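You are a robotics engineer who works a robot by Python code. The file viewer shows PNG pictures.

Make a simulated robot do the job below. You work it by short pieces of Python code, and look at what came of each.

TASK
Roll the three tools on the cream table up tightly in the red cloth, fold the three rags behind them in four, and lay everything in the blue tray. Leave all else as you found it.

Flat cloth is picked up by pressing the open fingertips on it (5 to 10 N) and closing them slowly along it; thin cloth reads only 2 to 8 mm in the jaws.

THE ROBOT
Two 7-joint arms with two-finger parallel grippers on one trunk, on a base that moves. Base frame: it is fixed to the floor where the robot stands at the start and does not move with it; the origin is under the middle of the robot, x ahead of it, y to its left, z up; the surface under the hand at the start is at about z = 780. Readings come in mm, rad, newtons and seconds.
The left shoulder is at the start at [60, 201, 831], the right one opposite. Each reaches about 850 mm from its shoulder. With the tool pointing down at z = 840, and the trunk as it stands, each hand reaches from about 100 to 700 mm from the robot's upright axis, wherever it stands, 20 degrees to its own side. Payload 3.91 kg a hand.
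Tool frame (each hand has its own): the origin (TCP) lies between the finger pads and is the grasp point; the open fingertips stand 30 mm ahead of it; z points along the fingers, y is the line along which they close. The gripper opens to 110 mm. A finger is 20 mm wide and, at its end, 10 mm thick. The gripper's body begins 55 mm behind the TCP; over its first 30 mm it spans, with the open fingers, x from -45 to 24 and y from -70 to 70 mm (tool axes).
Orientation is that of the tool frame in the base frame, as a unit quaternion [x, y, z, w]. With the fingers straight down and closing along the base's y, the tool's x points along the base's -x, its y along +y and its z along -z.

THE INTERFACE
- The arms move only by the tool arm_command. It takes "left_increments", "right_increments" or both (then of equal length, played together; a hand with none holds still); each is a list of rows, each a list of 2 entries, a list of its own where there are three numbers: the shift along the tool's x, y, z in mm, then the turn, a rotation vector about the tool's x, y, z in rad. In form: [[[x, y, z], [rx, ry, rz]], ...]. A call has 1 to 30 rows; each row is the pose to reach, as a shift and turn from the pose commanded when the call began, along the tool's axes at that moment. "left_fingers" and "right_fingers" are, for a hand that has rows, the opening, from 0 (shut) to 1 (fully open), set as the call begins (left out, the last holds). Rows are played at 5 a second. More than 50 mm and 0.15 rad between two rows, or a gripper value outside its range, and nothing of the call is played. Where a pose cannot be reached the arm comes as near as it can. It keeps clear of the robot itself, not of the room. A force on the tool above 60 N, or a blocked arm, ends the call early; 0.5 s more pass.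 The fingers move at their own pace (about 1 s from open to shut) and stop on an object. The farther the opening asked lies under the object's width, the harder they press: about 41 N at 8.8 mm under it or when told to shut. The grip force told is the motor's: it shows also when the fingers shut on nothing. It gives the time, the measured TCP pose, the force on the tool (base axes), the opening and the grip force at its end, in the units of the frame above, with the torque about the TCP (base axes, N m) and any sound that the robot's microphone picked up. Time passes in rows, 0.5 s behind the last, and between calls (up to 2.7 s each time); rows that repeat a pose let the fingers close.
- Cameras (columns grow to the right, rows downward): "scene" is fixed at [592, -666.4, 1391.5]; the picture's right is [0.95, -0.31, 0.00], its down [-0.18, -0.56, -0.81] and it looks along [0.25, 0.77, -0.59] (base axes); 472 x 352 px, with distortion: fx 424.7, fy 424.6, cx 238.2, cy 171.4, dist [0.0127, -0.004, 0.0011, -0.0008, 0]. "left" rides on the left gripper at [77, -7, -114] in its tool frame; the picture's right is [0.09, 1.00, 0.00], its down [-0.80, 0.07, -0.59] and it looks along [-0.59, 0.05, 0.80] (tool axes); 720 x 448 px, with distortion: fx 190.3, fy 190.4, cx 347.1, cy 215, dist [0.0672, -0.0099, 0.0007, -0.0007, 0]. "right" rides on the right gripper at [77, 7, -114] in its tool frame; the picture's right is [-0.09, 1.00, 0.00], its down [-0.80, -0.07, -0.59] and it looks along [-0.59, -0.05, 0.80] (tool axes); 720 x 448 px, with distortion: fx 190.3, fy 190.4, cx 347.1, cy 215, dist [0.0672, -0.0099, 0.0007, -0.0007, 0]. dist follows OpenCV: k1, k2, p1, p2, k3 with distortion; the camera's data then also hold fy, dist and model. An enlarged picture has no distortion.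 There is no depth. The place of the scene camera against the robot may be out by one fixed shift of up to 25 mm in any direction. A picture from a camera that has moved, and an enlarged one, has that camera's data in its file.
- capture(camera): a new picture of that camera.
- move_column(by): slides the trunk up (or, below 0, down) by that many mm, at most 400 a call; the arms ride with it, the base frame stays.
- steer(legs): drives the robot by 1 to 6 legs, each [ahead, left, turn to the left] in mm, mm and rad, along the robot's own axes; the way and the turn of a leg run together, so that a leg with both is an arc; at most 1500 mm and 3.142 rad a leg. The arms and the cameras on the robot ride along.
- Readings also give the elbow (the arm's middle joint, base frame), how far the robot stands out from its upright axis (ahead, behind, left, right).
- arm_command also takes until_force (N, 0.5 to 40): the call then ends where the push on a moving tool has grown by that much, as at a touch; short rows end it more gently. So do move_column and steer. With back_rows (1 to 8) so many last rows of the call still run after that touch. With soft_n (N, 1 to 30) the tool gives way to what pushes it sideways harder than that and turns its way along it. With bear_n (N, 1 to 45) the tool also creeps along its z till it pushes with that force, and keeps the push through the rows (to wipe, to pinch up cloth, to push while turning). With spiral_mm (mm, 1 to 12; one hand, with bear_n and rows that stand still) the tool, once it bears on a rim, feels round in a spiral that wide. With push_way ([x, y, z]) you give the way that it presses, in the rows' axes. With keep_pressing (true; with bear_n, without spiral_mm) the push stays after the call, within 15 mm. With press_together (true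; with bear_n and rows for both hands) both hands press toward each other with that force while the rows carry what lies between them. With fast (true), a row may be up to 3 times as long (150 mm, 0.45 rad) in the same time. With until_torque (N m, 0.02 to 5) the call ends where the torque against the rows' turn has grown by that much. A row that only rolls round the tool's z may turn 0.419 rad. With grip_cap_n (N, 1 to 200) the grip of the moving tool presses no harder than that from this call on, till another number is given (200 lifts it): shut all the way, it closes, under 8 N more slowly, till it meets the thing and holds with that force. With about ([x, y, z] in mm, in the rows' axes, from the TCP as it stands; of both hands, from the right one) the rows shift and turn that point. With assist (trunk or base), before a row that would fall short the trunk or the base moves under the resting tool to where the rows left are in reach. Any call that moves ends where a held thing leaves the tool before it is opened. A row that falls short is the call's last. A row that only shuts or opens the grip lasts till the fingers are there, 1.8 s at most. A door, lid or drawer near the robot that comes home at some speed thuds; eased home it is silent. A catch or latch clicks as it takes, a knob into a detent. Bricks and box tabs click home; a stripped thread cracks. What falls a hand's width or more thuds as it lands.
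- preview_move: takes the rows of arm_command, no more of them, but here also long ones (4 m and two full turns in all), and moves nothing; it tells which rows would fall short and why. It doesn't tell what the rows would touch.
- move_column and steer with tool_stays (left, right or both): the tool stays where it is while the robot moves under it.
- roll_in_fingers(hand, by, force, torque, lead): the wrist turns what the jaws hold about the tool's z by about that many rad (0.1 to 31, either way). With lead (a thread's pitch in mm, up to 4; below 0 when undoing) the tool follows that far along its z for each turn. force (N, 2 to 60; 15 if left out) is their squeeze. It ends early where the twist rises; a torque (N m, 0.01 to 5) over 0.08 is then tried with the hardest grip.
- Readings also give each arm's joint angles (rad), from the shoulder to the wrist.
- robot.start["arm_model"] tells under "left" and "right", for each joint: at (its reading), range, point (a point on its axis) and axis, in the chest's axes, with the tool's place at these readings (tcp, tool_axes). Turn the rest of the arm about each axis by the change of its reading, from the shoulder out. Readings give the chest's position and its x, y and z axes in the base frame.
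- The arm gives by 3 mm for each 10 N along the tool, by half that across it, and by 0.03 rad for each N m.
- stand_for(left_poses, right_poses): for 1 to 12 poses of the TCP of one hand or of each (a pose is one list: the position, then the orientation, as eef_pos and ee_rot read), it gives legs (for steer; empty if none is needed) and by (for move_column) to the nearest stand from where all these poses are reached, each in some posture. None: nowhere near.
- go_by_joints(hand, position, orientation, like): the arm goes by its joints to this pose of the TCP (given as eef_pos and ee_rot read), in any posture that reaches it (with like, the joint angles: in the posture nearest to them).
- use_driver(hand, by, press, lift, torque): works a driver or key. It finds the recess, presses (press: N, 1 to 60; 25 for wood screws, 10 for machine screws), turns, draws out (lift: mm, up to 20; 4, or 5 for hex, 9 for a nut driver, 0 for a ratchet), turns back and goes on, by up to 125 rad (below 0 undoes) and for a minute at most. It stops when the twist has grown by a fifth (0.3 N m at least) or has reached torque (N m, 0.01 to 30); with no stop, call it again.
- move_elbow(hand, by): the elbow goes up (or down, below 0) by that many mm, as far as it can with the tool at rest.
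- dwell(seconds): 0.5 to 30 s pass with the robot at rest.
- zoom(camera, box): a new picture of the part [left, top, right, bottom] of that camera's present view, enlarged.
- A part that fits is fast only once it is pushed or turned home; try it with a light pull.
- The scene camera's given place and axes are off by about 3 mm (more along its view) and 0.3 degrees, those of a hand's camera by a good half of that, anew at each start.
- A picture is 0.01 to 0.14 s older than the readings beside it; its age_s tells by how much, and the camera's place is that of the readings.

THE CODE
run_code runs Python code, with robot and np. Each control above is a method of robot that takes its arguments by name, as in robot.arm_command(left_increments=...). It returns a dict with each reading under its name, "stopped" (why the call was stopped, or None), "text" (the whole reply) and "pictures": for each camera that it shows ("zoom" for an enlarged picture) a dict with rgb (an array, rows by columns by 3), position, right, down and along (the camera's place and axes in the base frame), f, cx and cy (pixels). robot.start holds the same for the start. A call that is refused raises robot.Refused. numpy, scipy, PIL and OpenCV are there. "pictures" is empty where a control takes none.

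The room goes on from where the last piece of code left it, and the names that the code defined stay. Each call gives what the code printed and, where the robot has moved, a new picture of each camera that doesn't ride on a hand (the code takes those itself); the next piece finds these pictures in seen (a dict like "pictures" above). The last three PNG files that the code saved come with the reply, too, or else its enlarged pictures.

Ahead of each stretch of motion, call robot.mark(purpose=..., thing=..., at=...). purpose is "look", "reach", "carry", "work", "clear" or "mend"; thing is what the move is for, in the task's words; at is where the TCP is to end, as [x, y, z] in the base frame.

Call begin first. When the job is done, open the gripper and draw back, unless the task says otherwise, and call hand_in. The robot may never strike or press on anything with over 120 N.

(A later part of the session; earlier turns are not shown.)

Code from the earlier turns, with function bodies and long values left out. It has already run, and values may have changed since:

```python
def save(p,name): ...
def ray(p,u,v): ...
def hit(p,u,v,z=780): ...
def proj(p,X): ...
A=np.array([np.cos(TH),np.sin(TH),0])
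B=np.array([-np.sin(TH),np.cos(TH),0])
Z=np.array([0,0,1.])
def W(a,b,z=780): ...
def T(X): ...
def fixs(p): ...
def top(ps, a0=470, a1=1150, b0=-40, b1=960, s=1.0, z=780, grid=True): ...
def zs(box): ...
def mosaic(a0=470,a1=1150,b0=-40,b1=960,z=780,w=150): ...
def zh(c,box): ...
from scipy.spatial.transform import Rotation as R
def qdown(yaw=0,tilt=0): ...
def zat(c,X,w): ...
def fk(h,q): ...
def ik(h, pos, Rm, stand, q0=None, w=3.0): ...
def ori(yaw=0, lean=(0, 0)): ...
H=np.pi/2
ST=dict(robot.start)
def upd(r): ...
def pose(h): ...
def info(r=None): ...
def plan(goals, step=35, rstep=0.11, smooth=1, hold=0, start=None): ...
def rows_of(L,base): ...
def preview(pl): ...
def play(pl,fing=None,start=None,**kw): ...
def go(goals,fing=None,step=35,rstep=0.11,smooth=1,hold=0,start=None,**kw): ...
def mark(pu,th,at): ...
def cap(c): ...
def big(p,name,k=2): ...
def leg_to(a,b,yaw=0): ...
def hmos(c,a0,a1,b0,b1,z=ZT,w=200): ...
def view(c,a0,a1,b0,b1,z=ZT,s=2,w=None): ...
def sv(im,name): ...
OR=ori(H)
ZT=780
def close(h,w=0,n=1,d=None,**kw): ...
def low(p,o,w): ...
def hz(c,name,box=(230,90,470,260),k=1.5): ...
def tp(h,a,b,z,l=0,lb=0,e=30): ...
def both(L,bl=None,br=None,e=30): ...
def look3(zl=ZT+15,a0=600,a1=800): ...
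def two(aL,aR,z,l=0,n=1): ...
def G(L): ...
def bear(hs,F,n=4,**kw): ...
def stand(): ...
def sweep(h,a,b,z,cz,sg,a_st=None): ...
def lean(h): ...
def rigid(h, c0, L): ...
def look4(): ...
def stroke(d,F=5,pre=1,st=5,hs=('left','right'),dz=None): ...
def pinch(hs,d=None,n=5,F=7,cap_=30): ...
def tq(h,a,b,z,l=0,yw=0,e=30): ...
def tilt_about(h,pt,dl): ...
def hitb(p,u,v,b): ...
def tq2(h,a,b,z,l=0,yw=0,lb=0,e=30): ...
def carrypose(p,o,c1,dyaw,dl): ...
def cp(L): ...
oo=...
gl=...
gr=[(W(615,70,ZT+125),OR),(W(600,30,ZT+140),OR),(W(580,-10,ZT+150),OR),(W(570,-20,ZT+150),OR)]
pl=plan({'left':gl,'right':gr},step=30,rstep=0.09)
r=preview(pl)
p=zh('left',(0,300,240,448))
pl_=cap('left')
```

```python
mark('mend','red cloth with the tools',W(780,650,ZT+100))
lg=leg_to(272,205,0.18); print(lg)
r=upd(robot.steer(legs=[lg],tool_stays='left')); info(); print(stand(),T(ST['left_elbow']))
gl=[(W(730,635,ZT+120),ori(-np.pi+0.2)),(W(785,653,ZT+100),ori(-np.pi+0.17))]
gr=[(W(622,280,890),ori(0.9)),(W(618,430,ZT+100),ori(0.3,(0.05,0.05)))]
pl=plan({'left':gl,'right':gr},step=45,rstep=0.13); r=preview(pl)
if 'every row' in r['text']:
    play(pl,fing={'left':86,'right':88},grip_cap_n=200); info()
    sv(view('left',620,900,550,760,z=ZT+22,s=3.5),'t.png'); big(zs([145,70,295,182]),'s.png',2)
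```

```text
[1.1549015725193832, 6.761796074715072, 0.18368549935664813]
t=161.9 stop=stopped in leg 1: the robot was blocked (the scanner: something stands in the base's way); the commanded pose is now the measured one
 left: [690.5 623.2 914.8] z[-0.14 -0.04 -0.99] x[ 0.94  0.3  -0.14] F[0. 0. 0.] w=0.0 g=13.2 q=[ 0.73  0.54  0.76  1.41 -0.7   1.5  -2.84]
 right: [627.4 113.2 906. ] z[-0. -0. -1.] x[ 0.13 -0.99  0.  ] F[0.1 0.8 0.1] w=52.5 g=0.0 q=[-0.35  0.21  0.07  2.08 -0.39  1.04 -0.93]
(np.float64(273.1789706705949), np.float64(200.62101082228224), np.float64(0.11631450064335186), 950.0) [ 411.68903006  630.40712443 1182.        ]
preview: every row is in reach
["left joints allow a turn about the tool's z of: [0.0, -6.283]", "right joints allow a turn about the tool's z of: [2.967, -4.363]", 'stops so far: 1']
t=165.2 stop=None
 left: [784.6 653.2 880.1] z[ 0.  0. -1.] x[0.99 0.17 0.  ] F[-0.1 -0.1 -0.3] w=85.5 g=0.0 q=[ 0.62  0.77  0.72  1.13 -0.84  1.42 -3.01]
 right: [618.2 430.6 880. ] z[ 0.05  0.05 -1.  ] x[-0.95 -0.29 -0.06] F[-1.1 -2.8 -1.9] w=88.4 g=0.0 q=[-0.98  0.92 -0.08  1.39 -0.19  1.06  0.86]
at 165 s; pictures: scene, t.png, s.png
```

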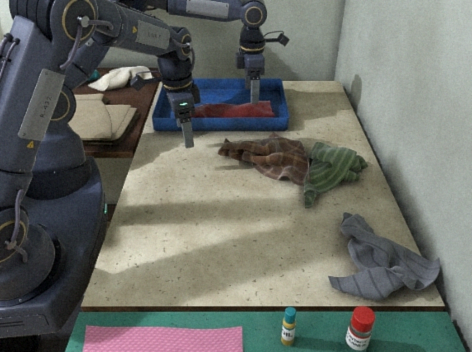

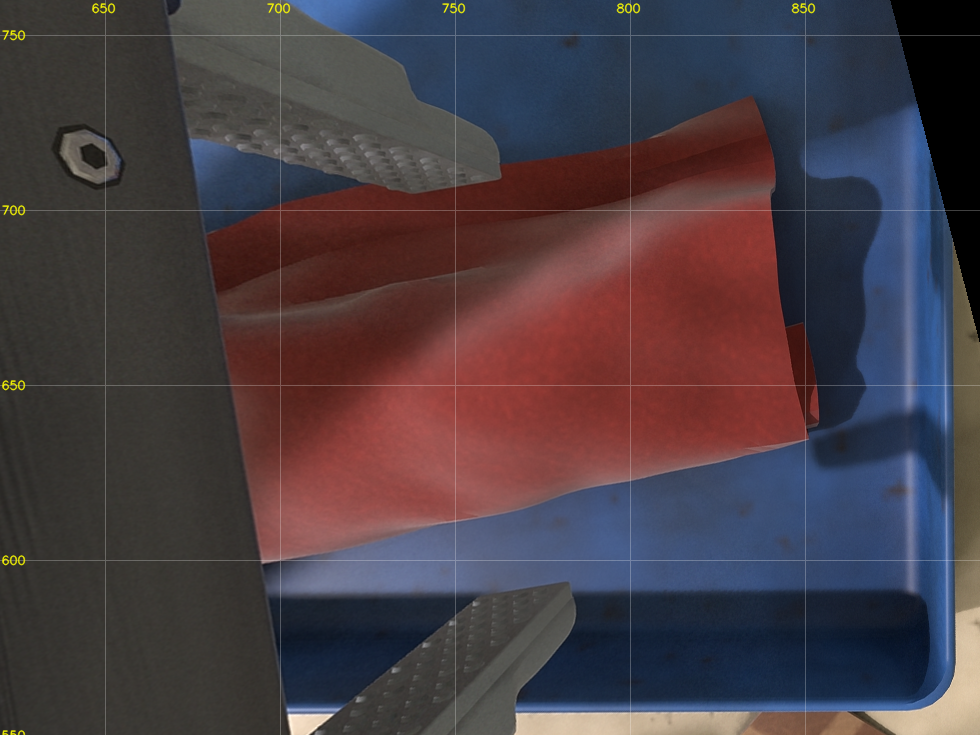

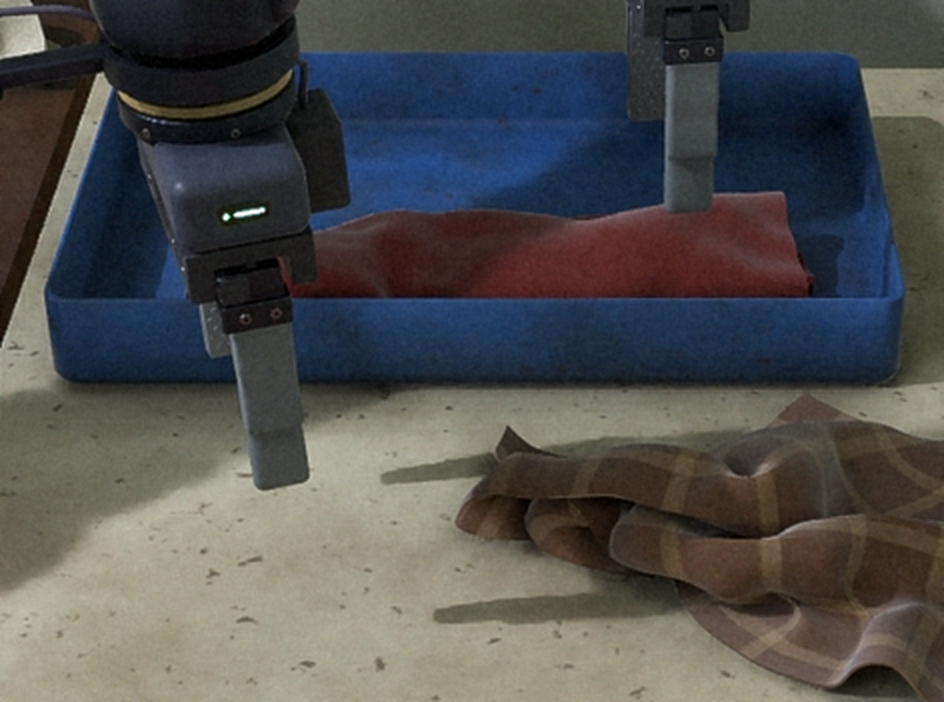

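```python
oY=ori(-np.pi+0.2)
go({'left':[(W(789,655,ZT+65),oY),(W(789,655,ZT+37),oY,2)]},step=25)
close('left',0,n=5,grip_cap_n=30); info()
oB=ori(0.12,(0.12,0.16)); zb=oB.apply([0,0,1])
pl=plan({'left':[(W(789,653,ZT+39),ori(-np.pi+0.14),3),(W(789,651,ZT+38),ori(-np.pi+0.12))],'right':[(W(612,520,ZT+100),ori(0.2,(0.1,0.12))),(W(628,636,ZT+12)-zb*92,oB)]},step=30); r=preview(pl)
if 'every row' in r['text']:
    play(pl); info()
    sv(np.hstack([view('right',520,720,550,750,z=ZT+22,s=2.7),view('left',700,900,550,750,z=ZT+22,s=2.7)]),'t.png'); big(zs([145,70,295,182]),'s.png',2)
```

```text
["left joints allow a turn about the tool's z of: [0.0, -6.283]", 'stops so far: 1']
t=169.9 stop=None
 left: [789.  654.9 816.4] z[-0.   -0.01 -1.  ] x[ 0.98  0.21 -0.  ] F[ 0.4 -0.4  0.4] w=45.1 g=23.1 q=[ 0.63  0.86  0.67  1.16 -0.87  1.3  -2.95]
 right: [618.2 430.4 879.9] z[ 0.05  0.05 -1.  ] x[-0.95 -0.29 -0.06] F[-1.3 -2.9 -1.9] w=88.4 g=0.1 q=[-0.98  0.92 -0.08  1.39 -0.19  1.06  0.85]
preview: right hand would fall short: row 8, 9 (row 8: the arm would meet the other arm; short by 13.0 mm and 0.017 rad; the last pose is in reach with the trunk moved by 100.0 mm; with assist the robot looks for a place from which the rows are in reach)
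at 170 s; pictures: scene
```

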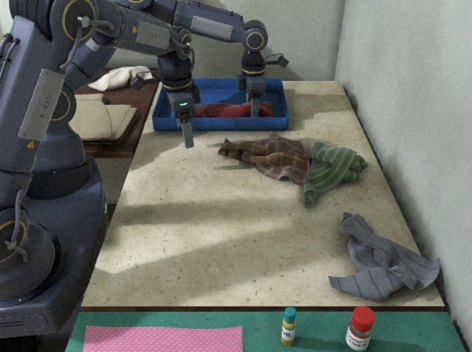

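```python
print(T(ST['left_elbow']))
for la,lb,hh in[(0.16,0.2,46),(0.2,0.22,46),(0.22,0.27,46)]:
    oB=ori(0.12,(la,lb)); zb=oB.apply([0,0,1]); gB=W(628,638,ZT+16)-zb*30
    pl=plan({'left':[(W(789,653,ZT+39),ori(-np.pi+0.15),3),(W(789,651,ZT+38),ori(-np.pi+0.13)),(W(789,651,ZT+38),ori(-np.pi+0.13))],'right':[(W(612,520,ZT+92),ori(0.2,(0.12,0.15))),(gB+hh*Z,oB),(gB,oB)]},step=30); r=preview(pl)
```

```text
[ 486.51932569  649.23335229 1106.        ]
preview: every row is in reach
preview: every row is in reach
preview: every row is in reach
at 170 s; pictures: scene
```

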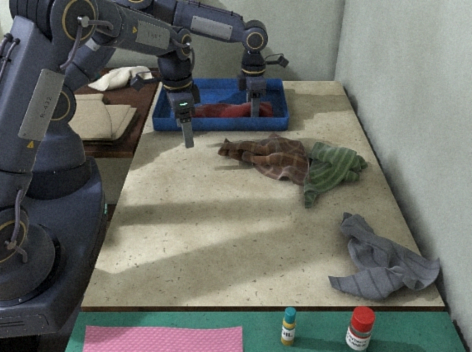

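```python
oB=ori(0.12,(0.18,0.19)); zb=oB.apply([0,0,1]); gB=W(628,638,ZT+16)-zb*30
pl=plan({'left':[(W(789,653,ZT+39),ori(-np.pi+0.15),3),(W(789,652,ZT+38),ori(-np.pi+0.13))],'right':[(W(612,520,ZT+98),ori(0.2,(0.12,0.15))),(gB+50*Z,oB)]},step=30); r=preview(pl)
if 'every row' in r['text']:
    play(pl); info()
    sv(np.hstack([view('right',520,720,550,750,z=ZT+22,s=2.7),view('left',700,900,550,750,z=ZT+22,s=2.7)]),'t.png'); big(zs([145,70,295,182]),'s.png',2)
```

```text
preview: right hand would fall short: row 8, 9 (row 8: the arm would meet the other arm; short by 19.0 mm and 0.017 rad; the last pose is in reach with the trunk moved by 100.0 mm; with assist the robot looks for a place from which the rows are in reach)
at 170 s; pictures: scene
```

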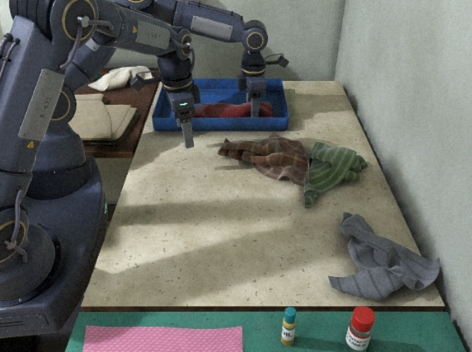

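```python
oB=ori(0.12,(0.18,0.22)); zb=oB.apply([0,0,1]); gB=W(628,638,ZT+17)-zb*30
oY2=ori(-np.pi+0.16,(0,0.24)); gY=W(789,654,ZT+24)-oY2.apply([0,0,1])*17
print(low(gY,oY2,45)-ZT, low(gB,oB,88)-ZT)
pl=plan({'left':[(gY,oY2,4),(gY,oY2)],'right':[(W(612,520,ZT+98),ori(0.2,(0.12,0.15))),(gB+47*Z,oB)]},step=30); r=preview(pl)
if 'every row' in r['text']:
    play(pl); info(); print(T(ST['left_elbow']))
    sv(np.hstack([view('right',520,720,550,750,z=ZT+22,s=2.7),view('left',700,900,550,750,z=ZT+22,s=2.7)]),'t.png'); big(zs([145,70,295,182]),'s.png',2)
```

```text
3.3672409259103233 4.488701053803538
preview: right hand would fall short: row 8, 9, 10 (row 8: the arm would meet the other arm; short by 23.0 mm and 0.017 rad; the last pose is in reach with the trunk moved by 50.0 mm; with assist the robot looks for a place from which the rows are in reach)
at 170 s; pictures: scene
```

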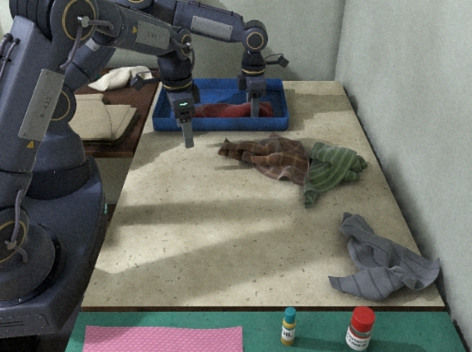

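```python
sv(np.hstack([view('scene',330,560,-80,480,z=745,s=1.6),view('scene',330,560,-80,480,z=690,s=1.6)]),'t.png')
```

```text
at 170 s; pictures: t.png
```

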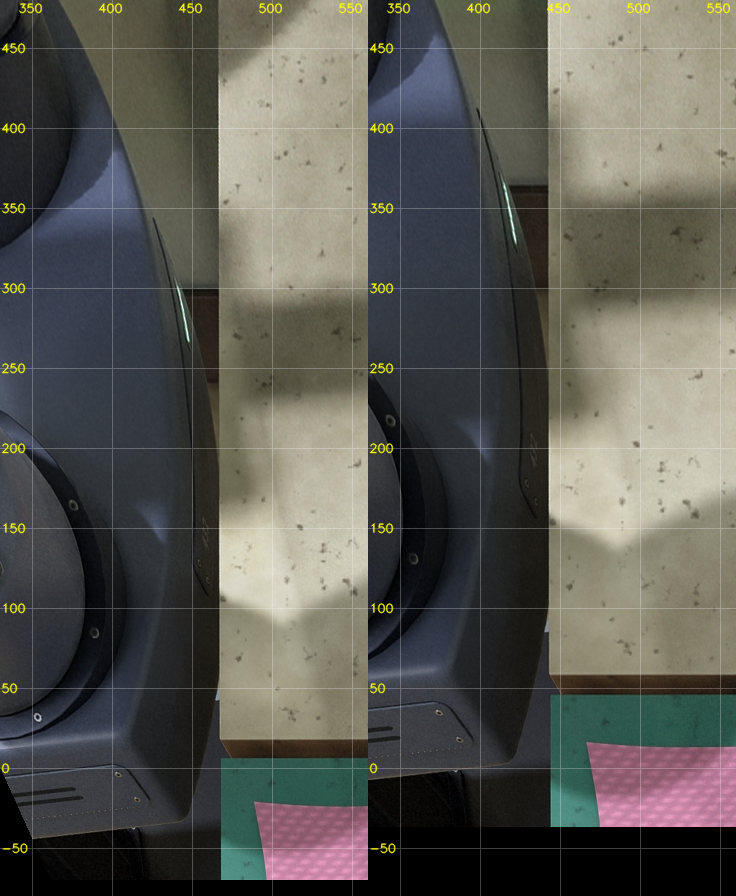

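```python
r=upd(robot.move_column(by=90,tool_stays='both')); info(); print(T(ST['left_elbow']),stand())
oB=ori(0.12,(0.16,0.19)); zb=oB.apply([0,0,1]); gB=W(628,638,ZT+16)-zb*30
oY2=ori(-np.pi+0.15,(0,0.1)); gY=W(789,653,ZT+22)-oY2.apply([0,0,1])*17
pl=plan({'left':[(gY,oY2,4),(gY,oY2)],'right':[(W(612,520,ZT+98),ori(0.2,(0.12,0.15))),(gB+48*Z,oB)]},step=30); r=preview(pl)
if 'every row' in r['text']:
    play(pl); info(); print(T(ST['left_elbow']))
    sv(np.hstack([view('right',520,720,550,750,z=ZT+22,s=2.7),view('left',700,900,550,750,z=ZT+22,s=2.7)]),'t.png'); big(zs([145,70,295,182]),'s.png',2)
```

```text
t=171.9 stop=None
 left: [789.4 654.8 816.5] z[-0.   -0.01 -1.  ] x[ 0.98  0.21 -0.  ] F[ 0.8 -0.5 -0.1] w=44.9 g=22.5 q=[ 0.67  1.    0.63  1.19 -0.96  1.15 -2.91]
 right: [618.5 430.3 879.5] z[ 0.05  0.05 -1.  ] x[-0.95 -0.29 -0.06] F[-1.1 -2.6 -2.1] w=88.4 g=0.0 q=[-0.96  1.05 -0.1   1.47 -0.2   0.84  0.87]
[ 502.7681676   660.76483687 1150.        ] (np.float64(273.20960169215647), np.float64(200.52581764753694), np.float64(0.11631450064335186), 1037.5)
preview: right hand would fall short: row 9, 10 (row 9: the arm would meet the other arm; short by 11.0 mm and 0.017 rad; the last pose is in reach with the trunk moved by 50.0 mm; with assist the robot looks for a place from which the rows are in reach)
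at 172 s; pictures: scene
```

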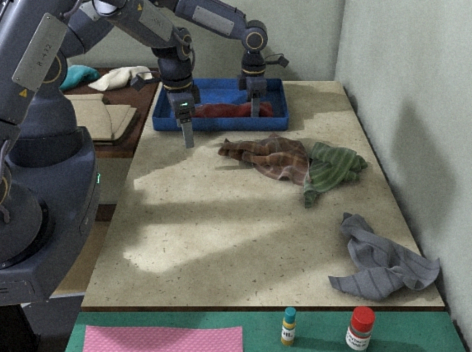

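```python
oY2=ori(-np.pi+0.17,(0,0.2)); gY=W(789,654,ZT+24)-oY2.apply([0,0,1])*17
go({'left':[(gY,oY2,3)]},smooth=0)
r=upd(robot.move_elbow(hand='left',by=100)); info(); print(T(ST['left_elbow']))
pl=plan({'right':[(W(612,520,ZT+98),ori(0.2,(0.12,0.15))),(gB+48*Z,oB)]},step=30); r=preview(pl)
if 'every row' in r['text']:
    play(pl); info(); print(T(ST['left_elbow']))
    sv(np.hstack([view('right',520,720,550,750,z=ZT+22,s=2.7),view('left',700,900,550,750,z=ZT+22,s=2.7)]),'t.png'); big(zs([145,70,295,182]),'s.png',2)
```

```text
["left joints allow a turn about the tool's z of: [0.175, -6.283]", 'stops so far: 1']
t=174.8 stop=None
 left: [789.2 650.3 820.6] z[ 0.    0.21 -0.98] x[0.99 0.16 0.04] F[-0.  -0.2 -1.2] w=40.3 g=23.3 q=[ 0.24  0.89 -0.05  1.3  -0.65  0.88 -2.96]
 right: [618.3 430.3 879.9] z[ 0.05  0.05 -1.  ] x[-0.95 -0.29 -0.06] F[-1.  -2.8 -2. ] w=88.4 g=0.1 q=[-0.96  1.06 -0.1   1.47 -0.2   0.84  0.87]
[ 546.08061209  568.60176319 1218.        ]
preview: every row is in reach
["right joints allow a turn about the tool's z of: [1.92, -4.189]", 'stops so far: 1']
t=177.1 stop=None
 left: [789.  650.4 820.7] z[ 0.    0.21 -0.98] x[0.99 0.17 0.04] F[ 0.2  0.1 -1. ] w=40.3 g=22.5 q=[ 0.24  0.89 -0.05  1.3  -0.66  0.88 -2.95]
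 right: [622.2 632.3 873.3] z[ 0.16  0.19 -0.97] x[-0.98 -0.1  -0.18] F[-1.6 -3.2 -2.1] w=88.4 g=0.1 q=[-1.09  1.58 -0.12  0.52 -0.13  1.12  1.11]
[ 546.08061209  568.60176319 1218.        ]
at 177 s; pictures: scene, t.png, s.png
```

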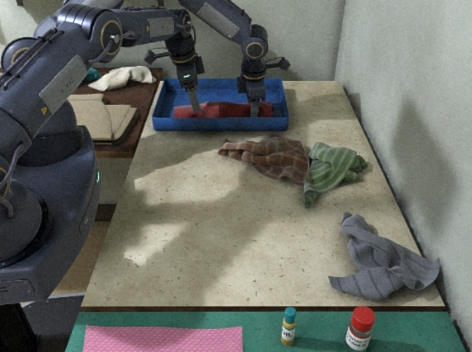

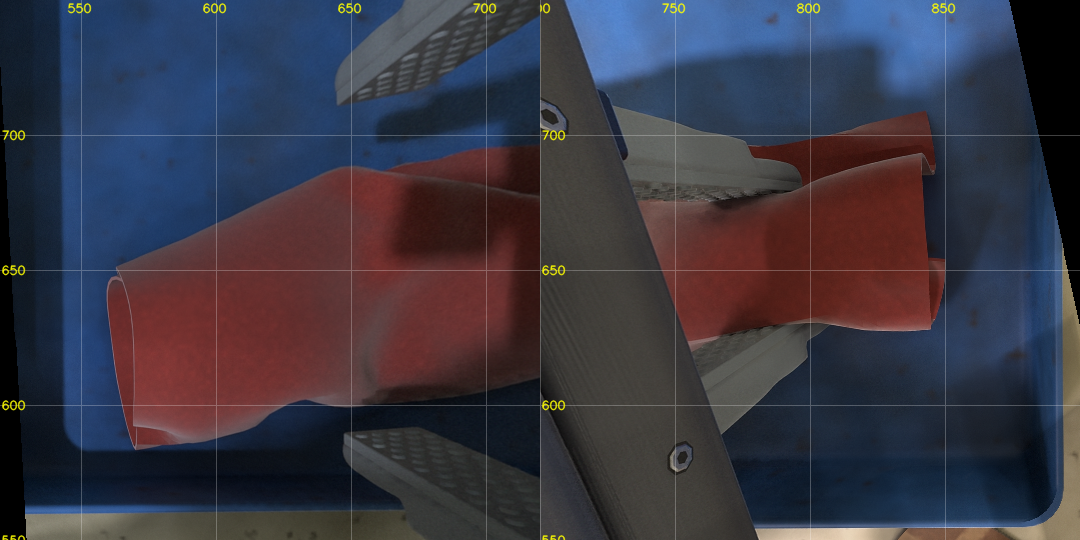

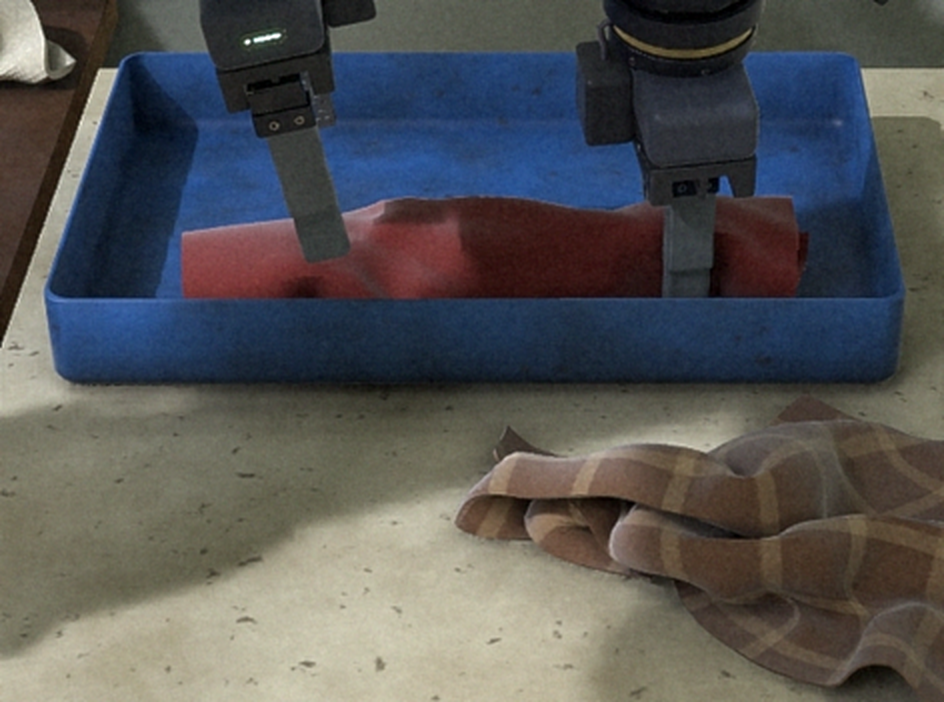

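```python
gB=W(633,641,ZT+16.5)-zb*30
go({'right':[(gB+22*Z,oB)]},step=15,smooth=0)
go({'right':[(gB,oB)]},step=5,smooth=0,until_force=8); info()
p,o=pose('right')
go({'right':[(p,o,2),(gB-4*Z,oB,2)]},fing={'right':0},smooth=0,hold=4,grip_cap_n=30); info()
sv(np.hstack([view('right',520,720,550,750,z=ZT+22,s=2.7),view('left',700,900,550,750,z=ZT+22,s=2.7)]),'t.png'); big(zs([145,70,295,182]),'s.png',2)
```

```text
["right joints allow a turn about the tool's z of: [1.92, -4.189]", 'stops so far: 1']
["right joints allow a turn about the tool's z of: [1.92, -4.189]", 'stops so far: 1']
t=179.5 stop=None
 left: [789.1 650.6 820.6] z[ 0.    0.21 -0.98] x[0.99 0.17 0.04] F[ 0.3 -0.2 -0.6] w=40.3 g=22.8 q=[ 0.24  0.89 -0.05  1.3  -0.66  0.88 -2.95]
 right: [628.5 635.6 826. ] z[ 0.16  0.19 -0.97] x[-0.98 -0.1  -0.18] F[-0.1 -0.1  0. ] w=88.4 g=0.0 q=[-1.06  1.68 -0.13  0.46 -0.14  1.07  1.11]
["right joints allow a turn about the tool's z of: [1.92, -4.189]", 'stops so far: 1']
t=184.2 stop=None
 left: [788.8 650.9 820.8] z[-0.    0.21 -0.98] x[0.99 0.16 0.03] F[-0.   0.4  0.5] w=39.9 g=23.8 q=[ 0.24  0.89 -0.05  1.3  -0.66  0.88 -2.95]
 right: [628.2 636.3 825.3] z[ 0.16  0.2  -0.97] x[-0.98 -0.1  -0.18] F[-0.1  0.1  6.8] w=43.3 g=22.3 q=[-1.06  1.67 -0.12  0.48 -0.14  1.05  1.11]
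at 184 s; pictures: scene, t.png, s.png
```

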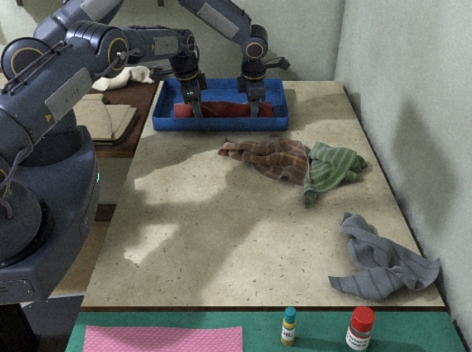

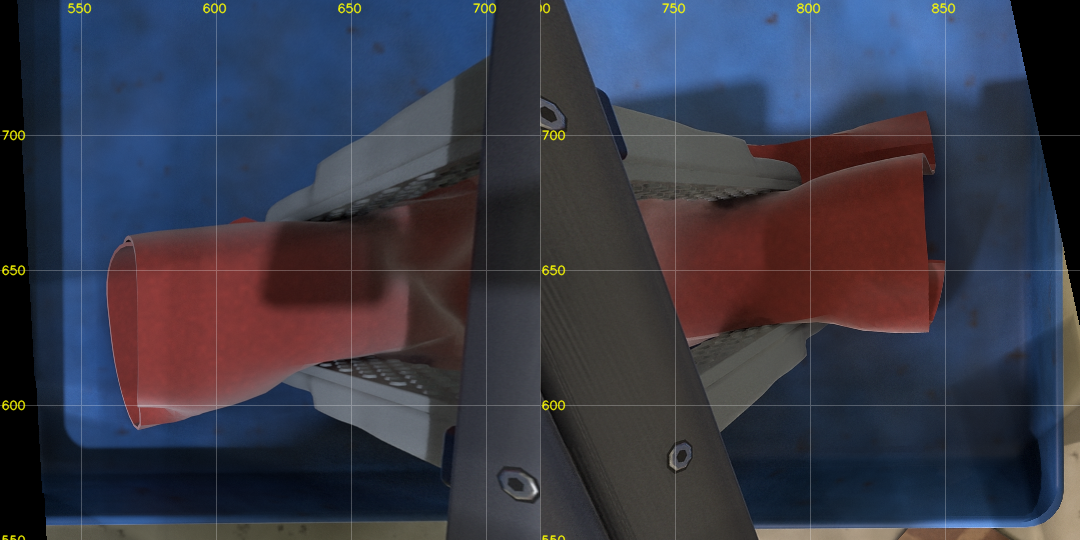

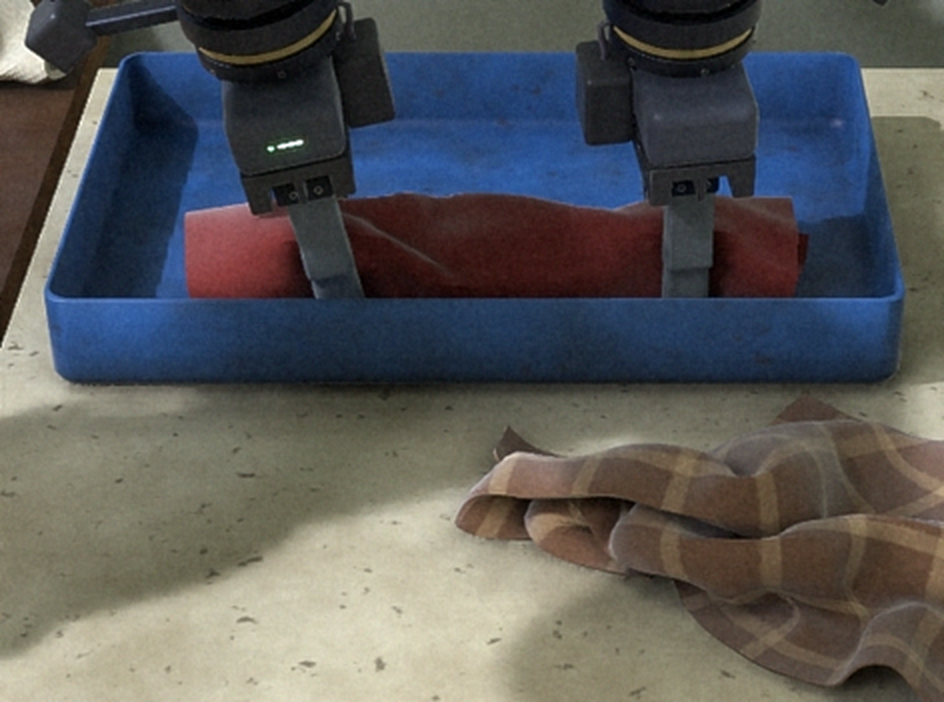

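```python
GL,GR=pose('left'),pose('right'); c0=W(711,648,ZT+23); ax=np.cos(.09)*A+np.sin(.09)*B
L1=[(711,644,55,0,0,2),(708,625,100,0.03,0),(700,520,115,0.2,0.03),(695,350,115,0.85,0.1),(700,175,95,1.48,0.2),(708,162,64,1.48,0.25),(730,162,44,1.48,0.3),(755,162,28,1.48,0.33)]
pl=plan(cp(L1),step=26,rstep=0.08); r=preview(pl)
print([(h,round(low(*pl[h][-1],42)-ZT,1),T(pl[h][-1][1].apply([0,0,1])).round(2)) for h in pl])
if 'every row' in r['text']:
    mark('carry','red cloth with the tools',pl['left'][-1][0]); play(pl); info(); look3(zl=ZT+12,a0=640,a1=850)
```

```text
preview: every row is in reach
[('left', np.float64(12.6), array([ 0.12,  0.02, -0.99])), ('right', np.float64(14.9), array([ 0.14,  0.18, -0.97]))]
["left joints allow a turn about the tool's z of: [2.618, -4.887]", "right joints allow a turn about the tool's z of: [5.585, -2.443]", 'stops so far: 1']
t=192.3 stop=None
 left: [754.6 235.3 833.3] z[ 0.13  0.01 -0.99] x[-0.07  1.    0.  ] F[ 8.3 -5.5  2.1] w=38.9 g=23.9 q=[-0.65  1.   -0.24  1.6  -0.28  0.62 -0.9 ]
 right: [744.4  76.5 827.2] z[ 0.12  0.18 -0.98] x[ 0.05 -0.98 -0.17] F[-6.5  9.7 -2.7] w=42.0 g=23.4 q=[ 0.13  0.67  0.11  1.96 -0.62  0.43 -1.01]
at 193 s; pictures: scene, v.png, s.png
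```

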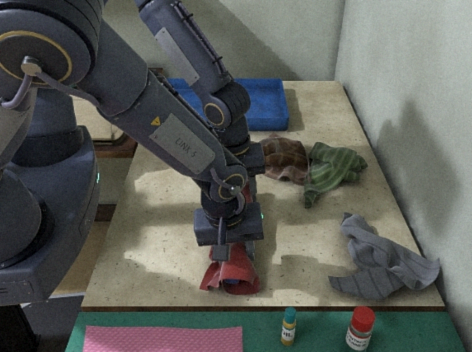

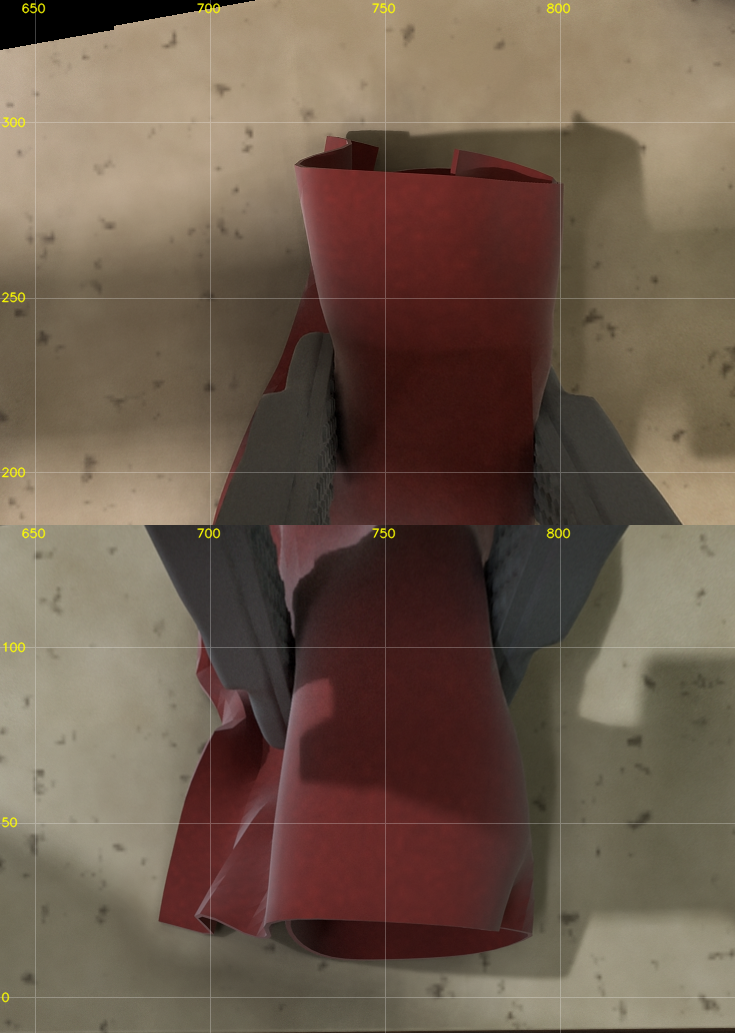

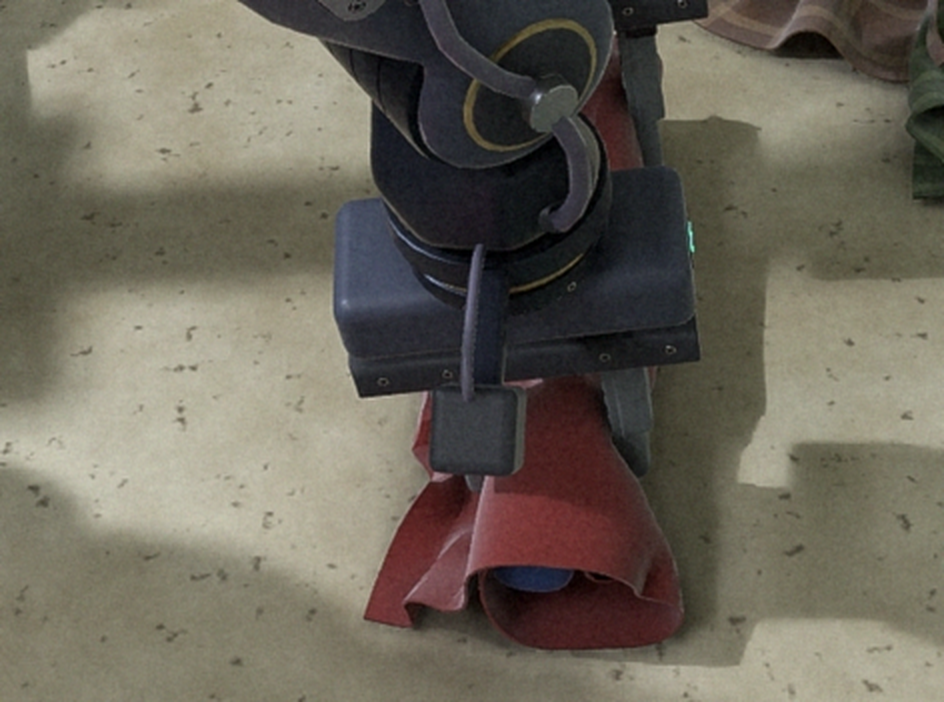

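```python
pL,oL=pose('left'); pR,oR=pose('right')
go({'left':[(pL-3*Z-2*A,oL,2)],'right':[(pR-4*Z+2*A,oR,2)]},smooth=0); info()
mark('mend','red cloth',W(725,236,ZT+38))
close(['left','right'],49,n=2,grip_cap_n=200)
gl=tq2('left',760,236,9,0.13,0.0); gr=tq2('right',752,82,9.5,0.13,0.0,0.04)
go({'left':[gl+(3,)],'right':[gr]},smooth=0,rstep=0.06)
bear(['left','right'],5,n=3); info()
a={}
for h,d,w in(('left',24,92),('right',22,92)):
    o=pose(h)[1].inv(); a[h+'_increments']=[[[float(v) for v in o.apply((-A*d+Z*(w-49)/2*0.13)*min(1,(k+1)/3))],[0,0,0]] for k in range(5)]; a[h+'_fingers']=w/110
r=upd(robot.arm_command(**a,bear_n=5)); info()
look3(zl=ZT+5,a0=640,a1=850)
```

```text
["left joints allow a turn about the tool's z of: [2.618, -4.887]", "right joints allow a turn about the tool's z of: [5.585, -2.443]", 'stops so far: 1']
t=193.8 stop=None
 left: [753.4 236.1 830.6] z[ 0.13  0.   -0.99] x[-0.07  1.   -0.  ] F[10.1 -4.   3. ] w=38.9 g=23.4 q=[-0.65  1.   -0.24  1.61 -0.28  0.61 -0.9 ]
 right: [746.1  75.9 824. ] z[ 0.12  0.18 -0.98] x[ 0.06 -0.98 -0.17] F[-8.6  8.2  0.2] w=40.7 g=23.1 q=[ 0.13  0.68  0.11  1.95 -0.62  0.43 -1.01]
["left joints allow a turn about the tool's z of: [2.618, -4.887]", "right joints allow a turn about the tool's z of: [5.236, -2.618]", 'stops so far: 1']
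t=197.7 stop=None
 left: [752.9 239.9 816.5] z[ 0.12  0.   -0.99] x[-0.03  1.   -0.  ] F[12.1  3.6  6.5] w=50.8 g=6.2 q=[-0.62  1.03 -0.23  1.61 -0.3   0.58 -0.93]
 right: [753.8  78.1 820.9] z[ 0.15  0.03 -0.99] x[ 0.04 -1.   -0.03] F[-10.3   0.3   2.7] w=50.4 g=6.1 q=[-0.09  0.72 -0.07  1.93 -0.73  0.45 -0.82]
t=199.0 stop=None
 left: [725.3 238.6 818. ] z[ 0.11  0.   -0.99] x[-0.02  1.   -0.  ] F[ 2.8 -0.7  3.8] w=91.8 g=1.1 q=[-0.66  0.99 -0.24  1.71 -0.3   0.54 -0.9 ]
 right: [736.6  80.4 821.6] z[ 0.16  0.04 -0.99] x[ 0.03 -1.   -0.03] F[-1.3  4.9  3.2] w=92.2 g=1.6 q=[-0.14  0.7  -0.12  2.   -0.76  0.39 -0.75]
at 199 s; pictures: scene, v.png, s.png
```

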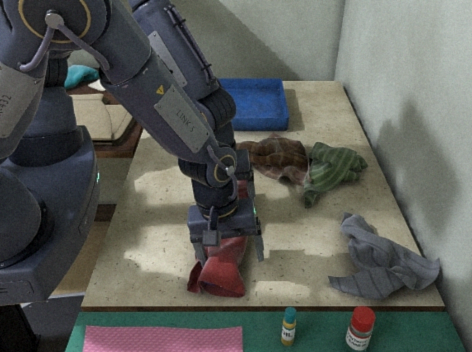

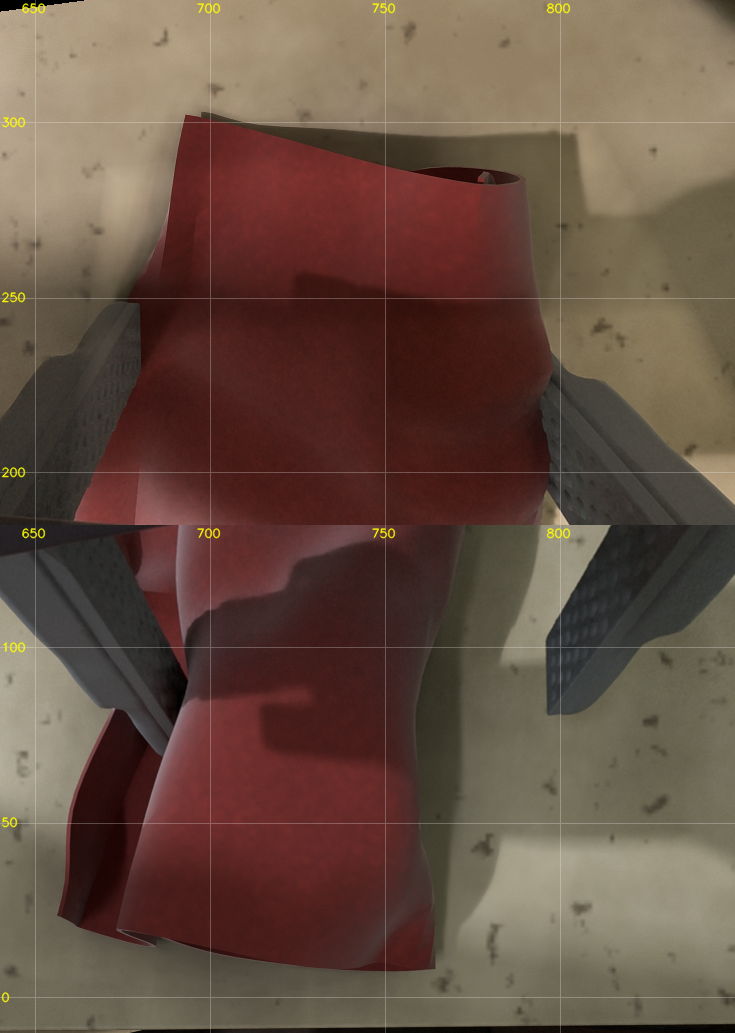

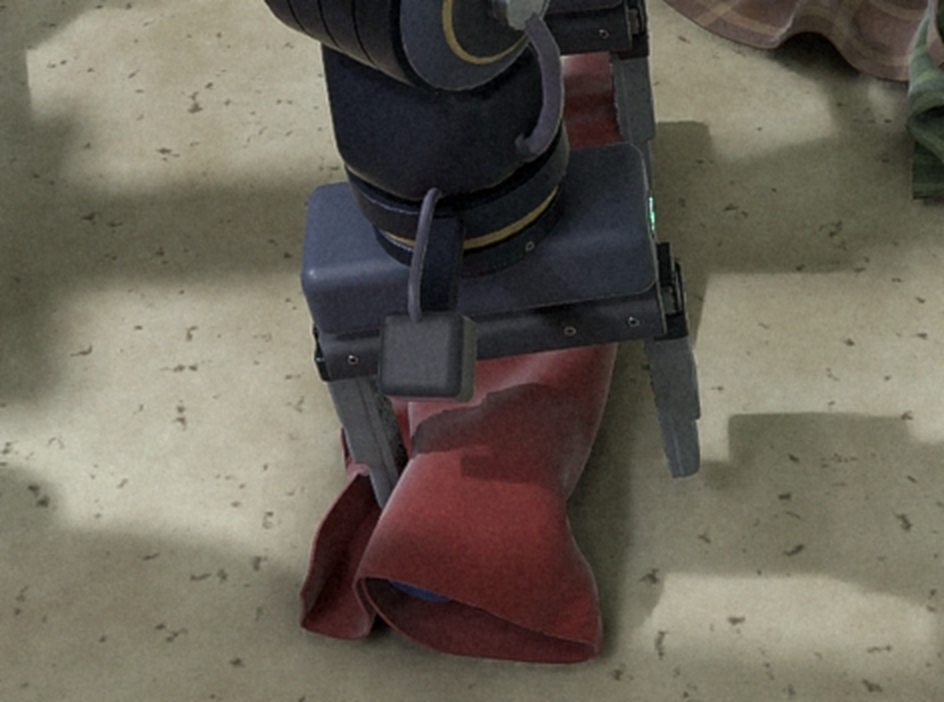

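```python
mark('clear','red cloth',W(690,236,ZT+100))
pL,oL=pose('left'); pR,oR=pose('right')
gl=[(pL+6*Z+8*A,oL,2),(pL+50*Z+8*A,oL),tq2('left',700,236,75,0.1,0)]
gr=[(pR+6*Z,oR,2),(pR+50*Z,oR),tq2('right',680,80,75,0.1,0)]
go({'left':gl,'right':gr},fing={'left':110,'right':110},step=25); info()
look3(zl=ZT+10,a0=610,a1=850)
sv(view('scene',600,880,-10,330,z=ZT+15,s=2.6),'t.png')
```

```text
["left joints allow a turn about the tool's z of: [2.618, -4.887]", "right joints allow a turn about the tool's z of: [5.236, -2.618]", 'stops so far: 1']
t=202.1 stop=None
 left: [695.2 236.9 881.6] z[ 0.1   0.   -0.99] x[-0.  1.  0.] F[ 0.6 -0.2 -0.4] w=109.8 g=0.2 q=[-0.73  0.81 -0.21  1.8  -0.3   0.66 -0.88]
 right: [678.8  82.5 883.9] z[ 0.1   0.   -0.99] x[-0. -1. -0.] F[1.6 3.9 1.9] w=110.0 g=0.1 q=[-0.21  0.47 -0.04  2.14 -0.68  0.59 -0.72]
at 202 s; pictures: scene, v.png, s.png, t.png
```

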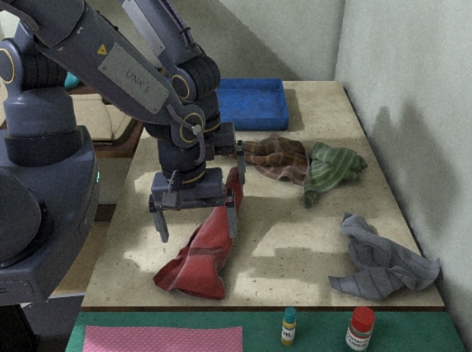

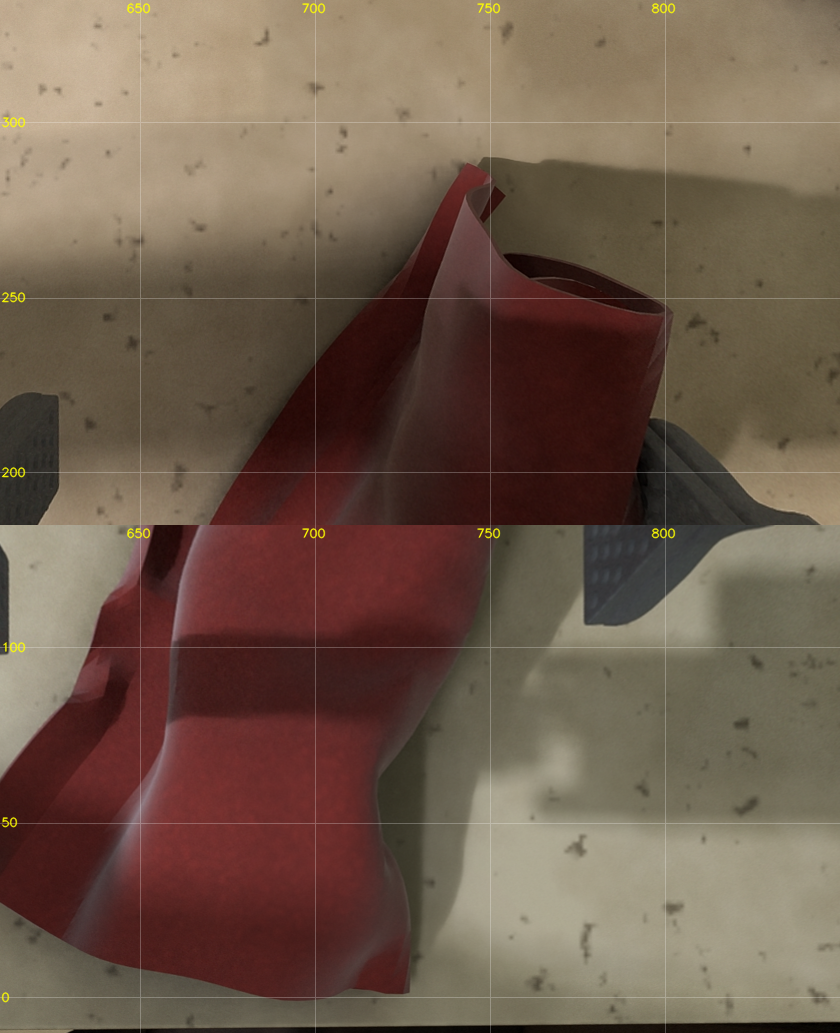

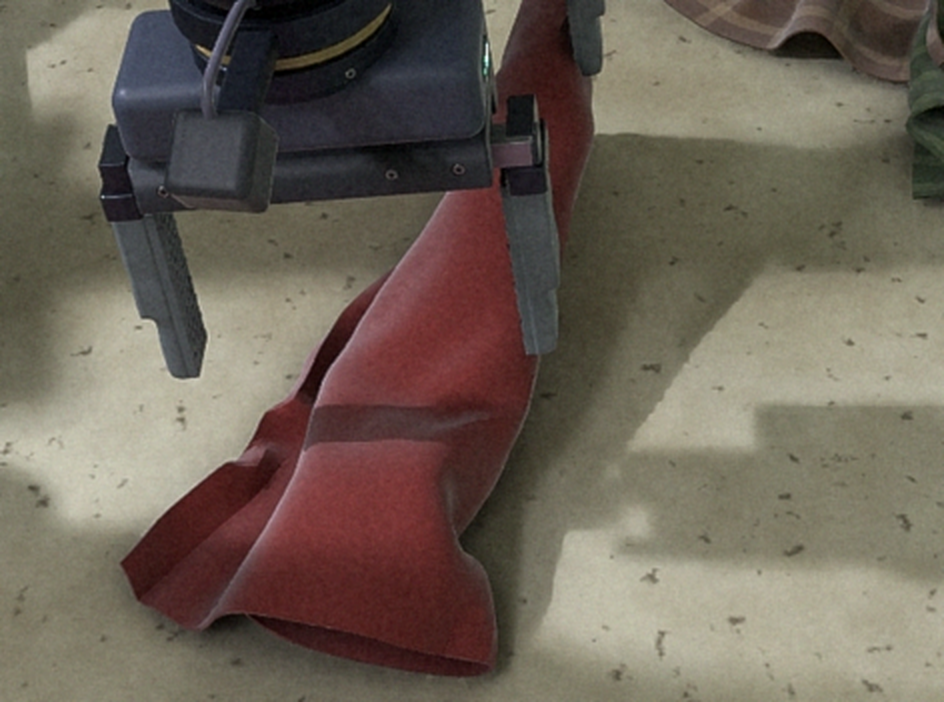

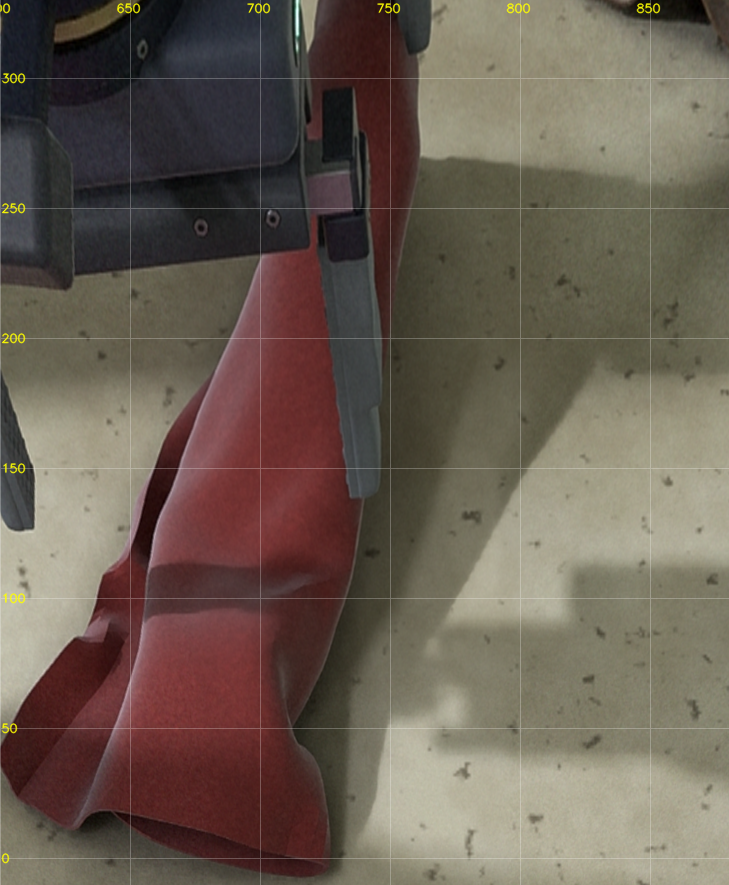

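```python
big(zs([205,135,275,235]),'s.png',2); big(zh('left',(330,90,530,260)),'l.png',1.5); big(cap('right'),'r.png',1.6)
```

```text
at 202 s; pictures: s.png, l.png, r.png
```

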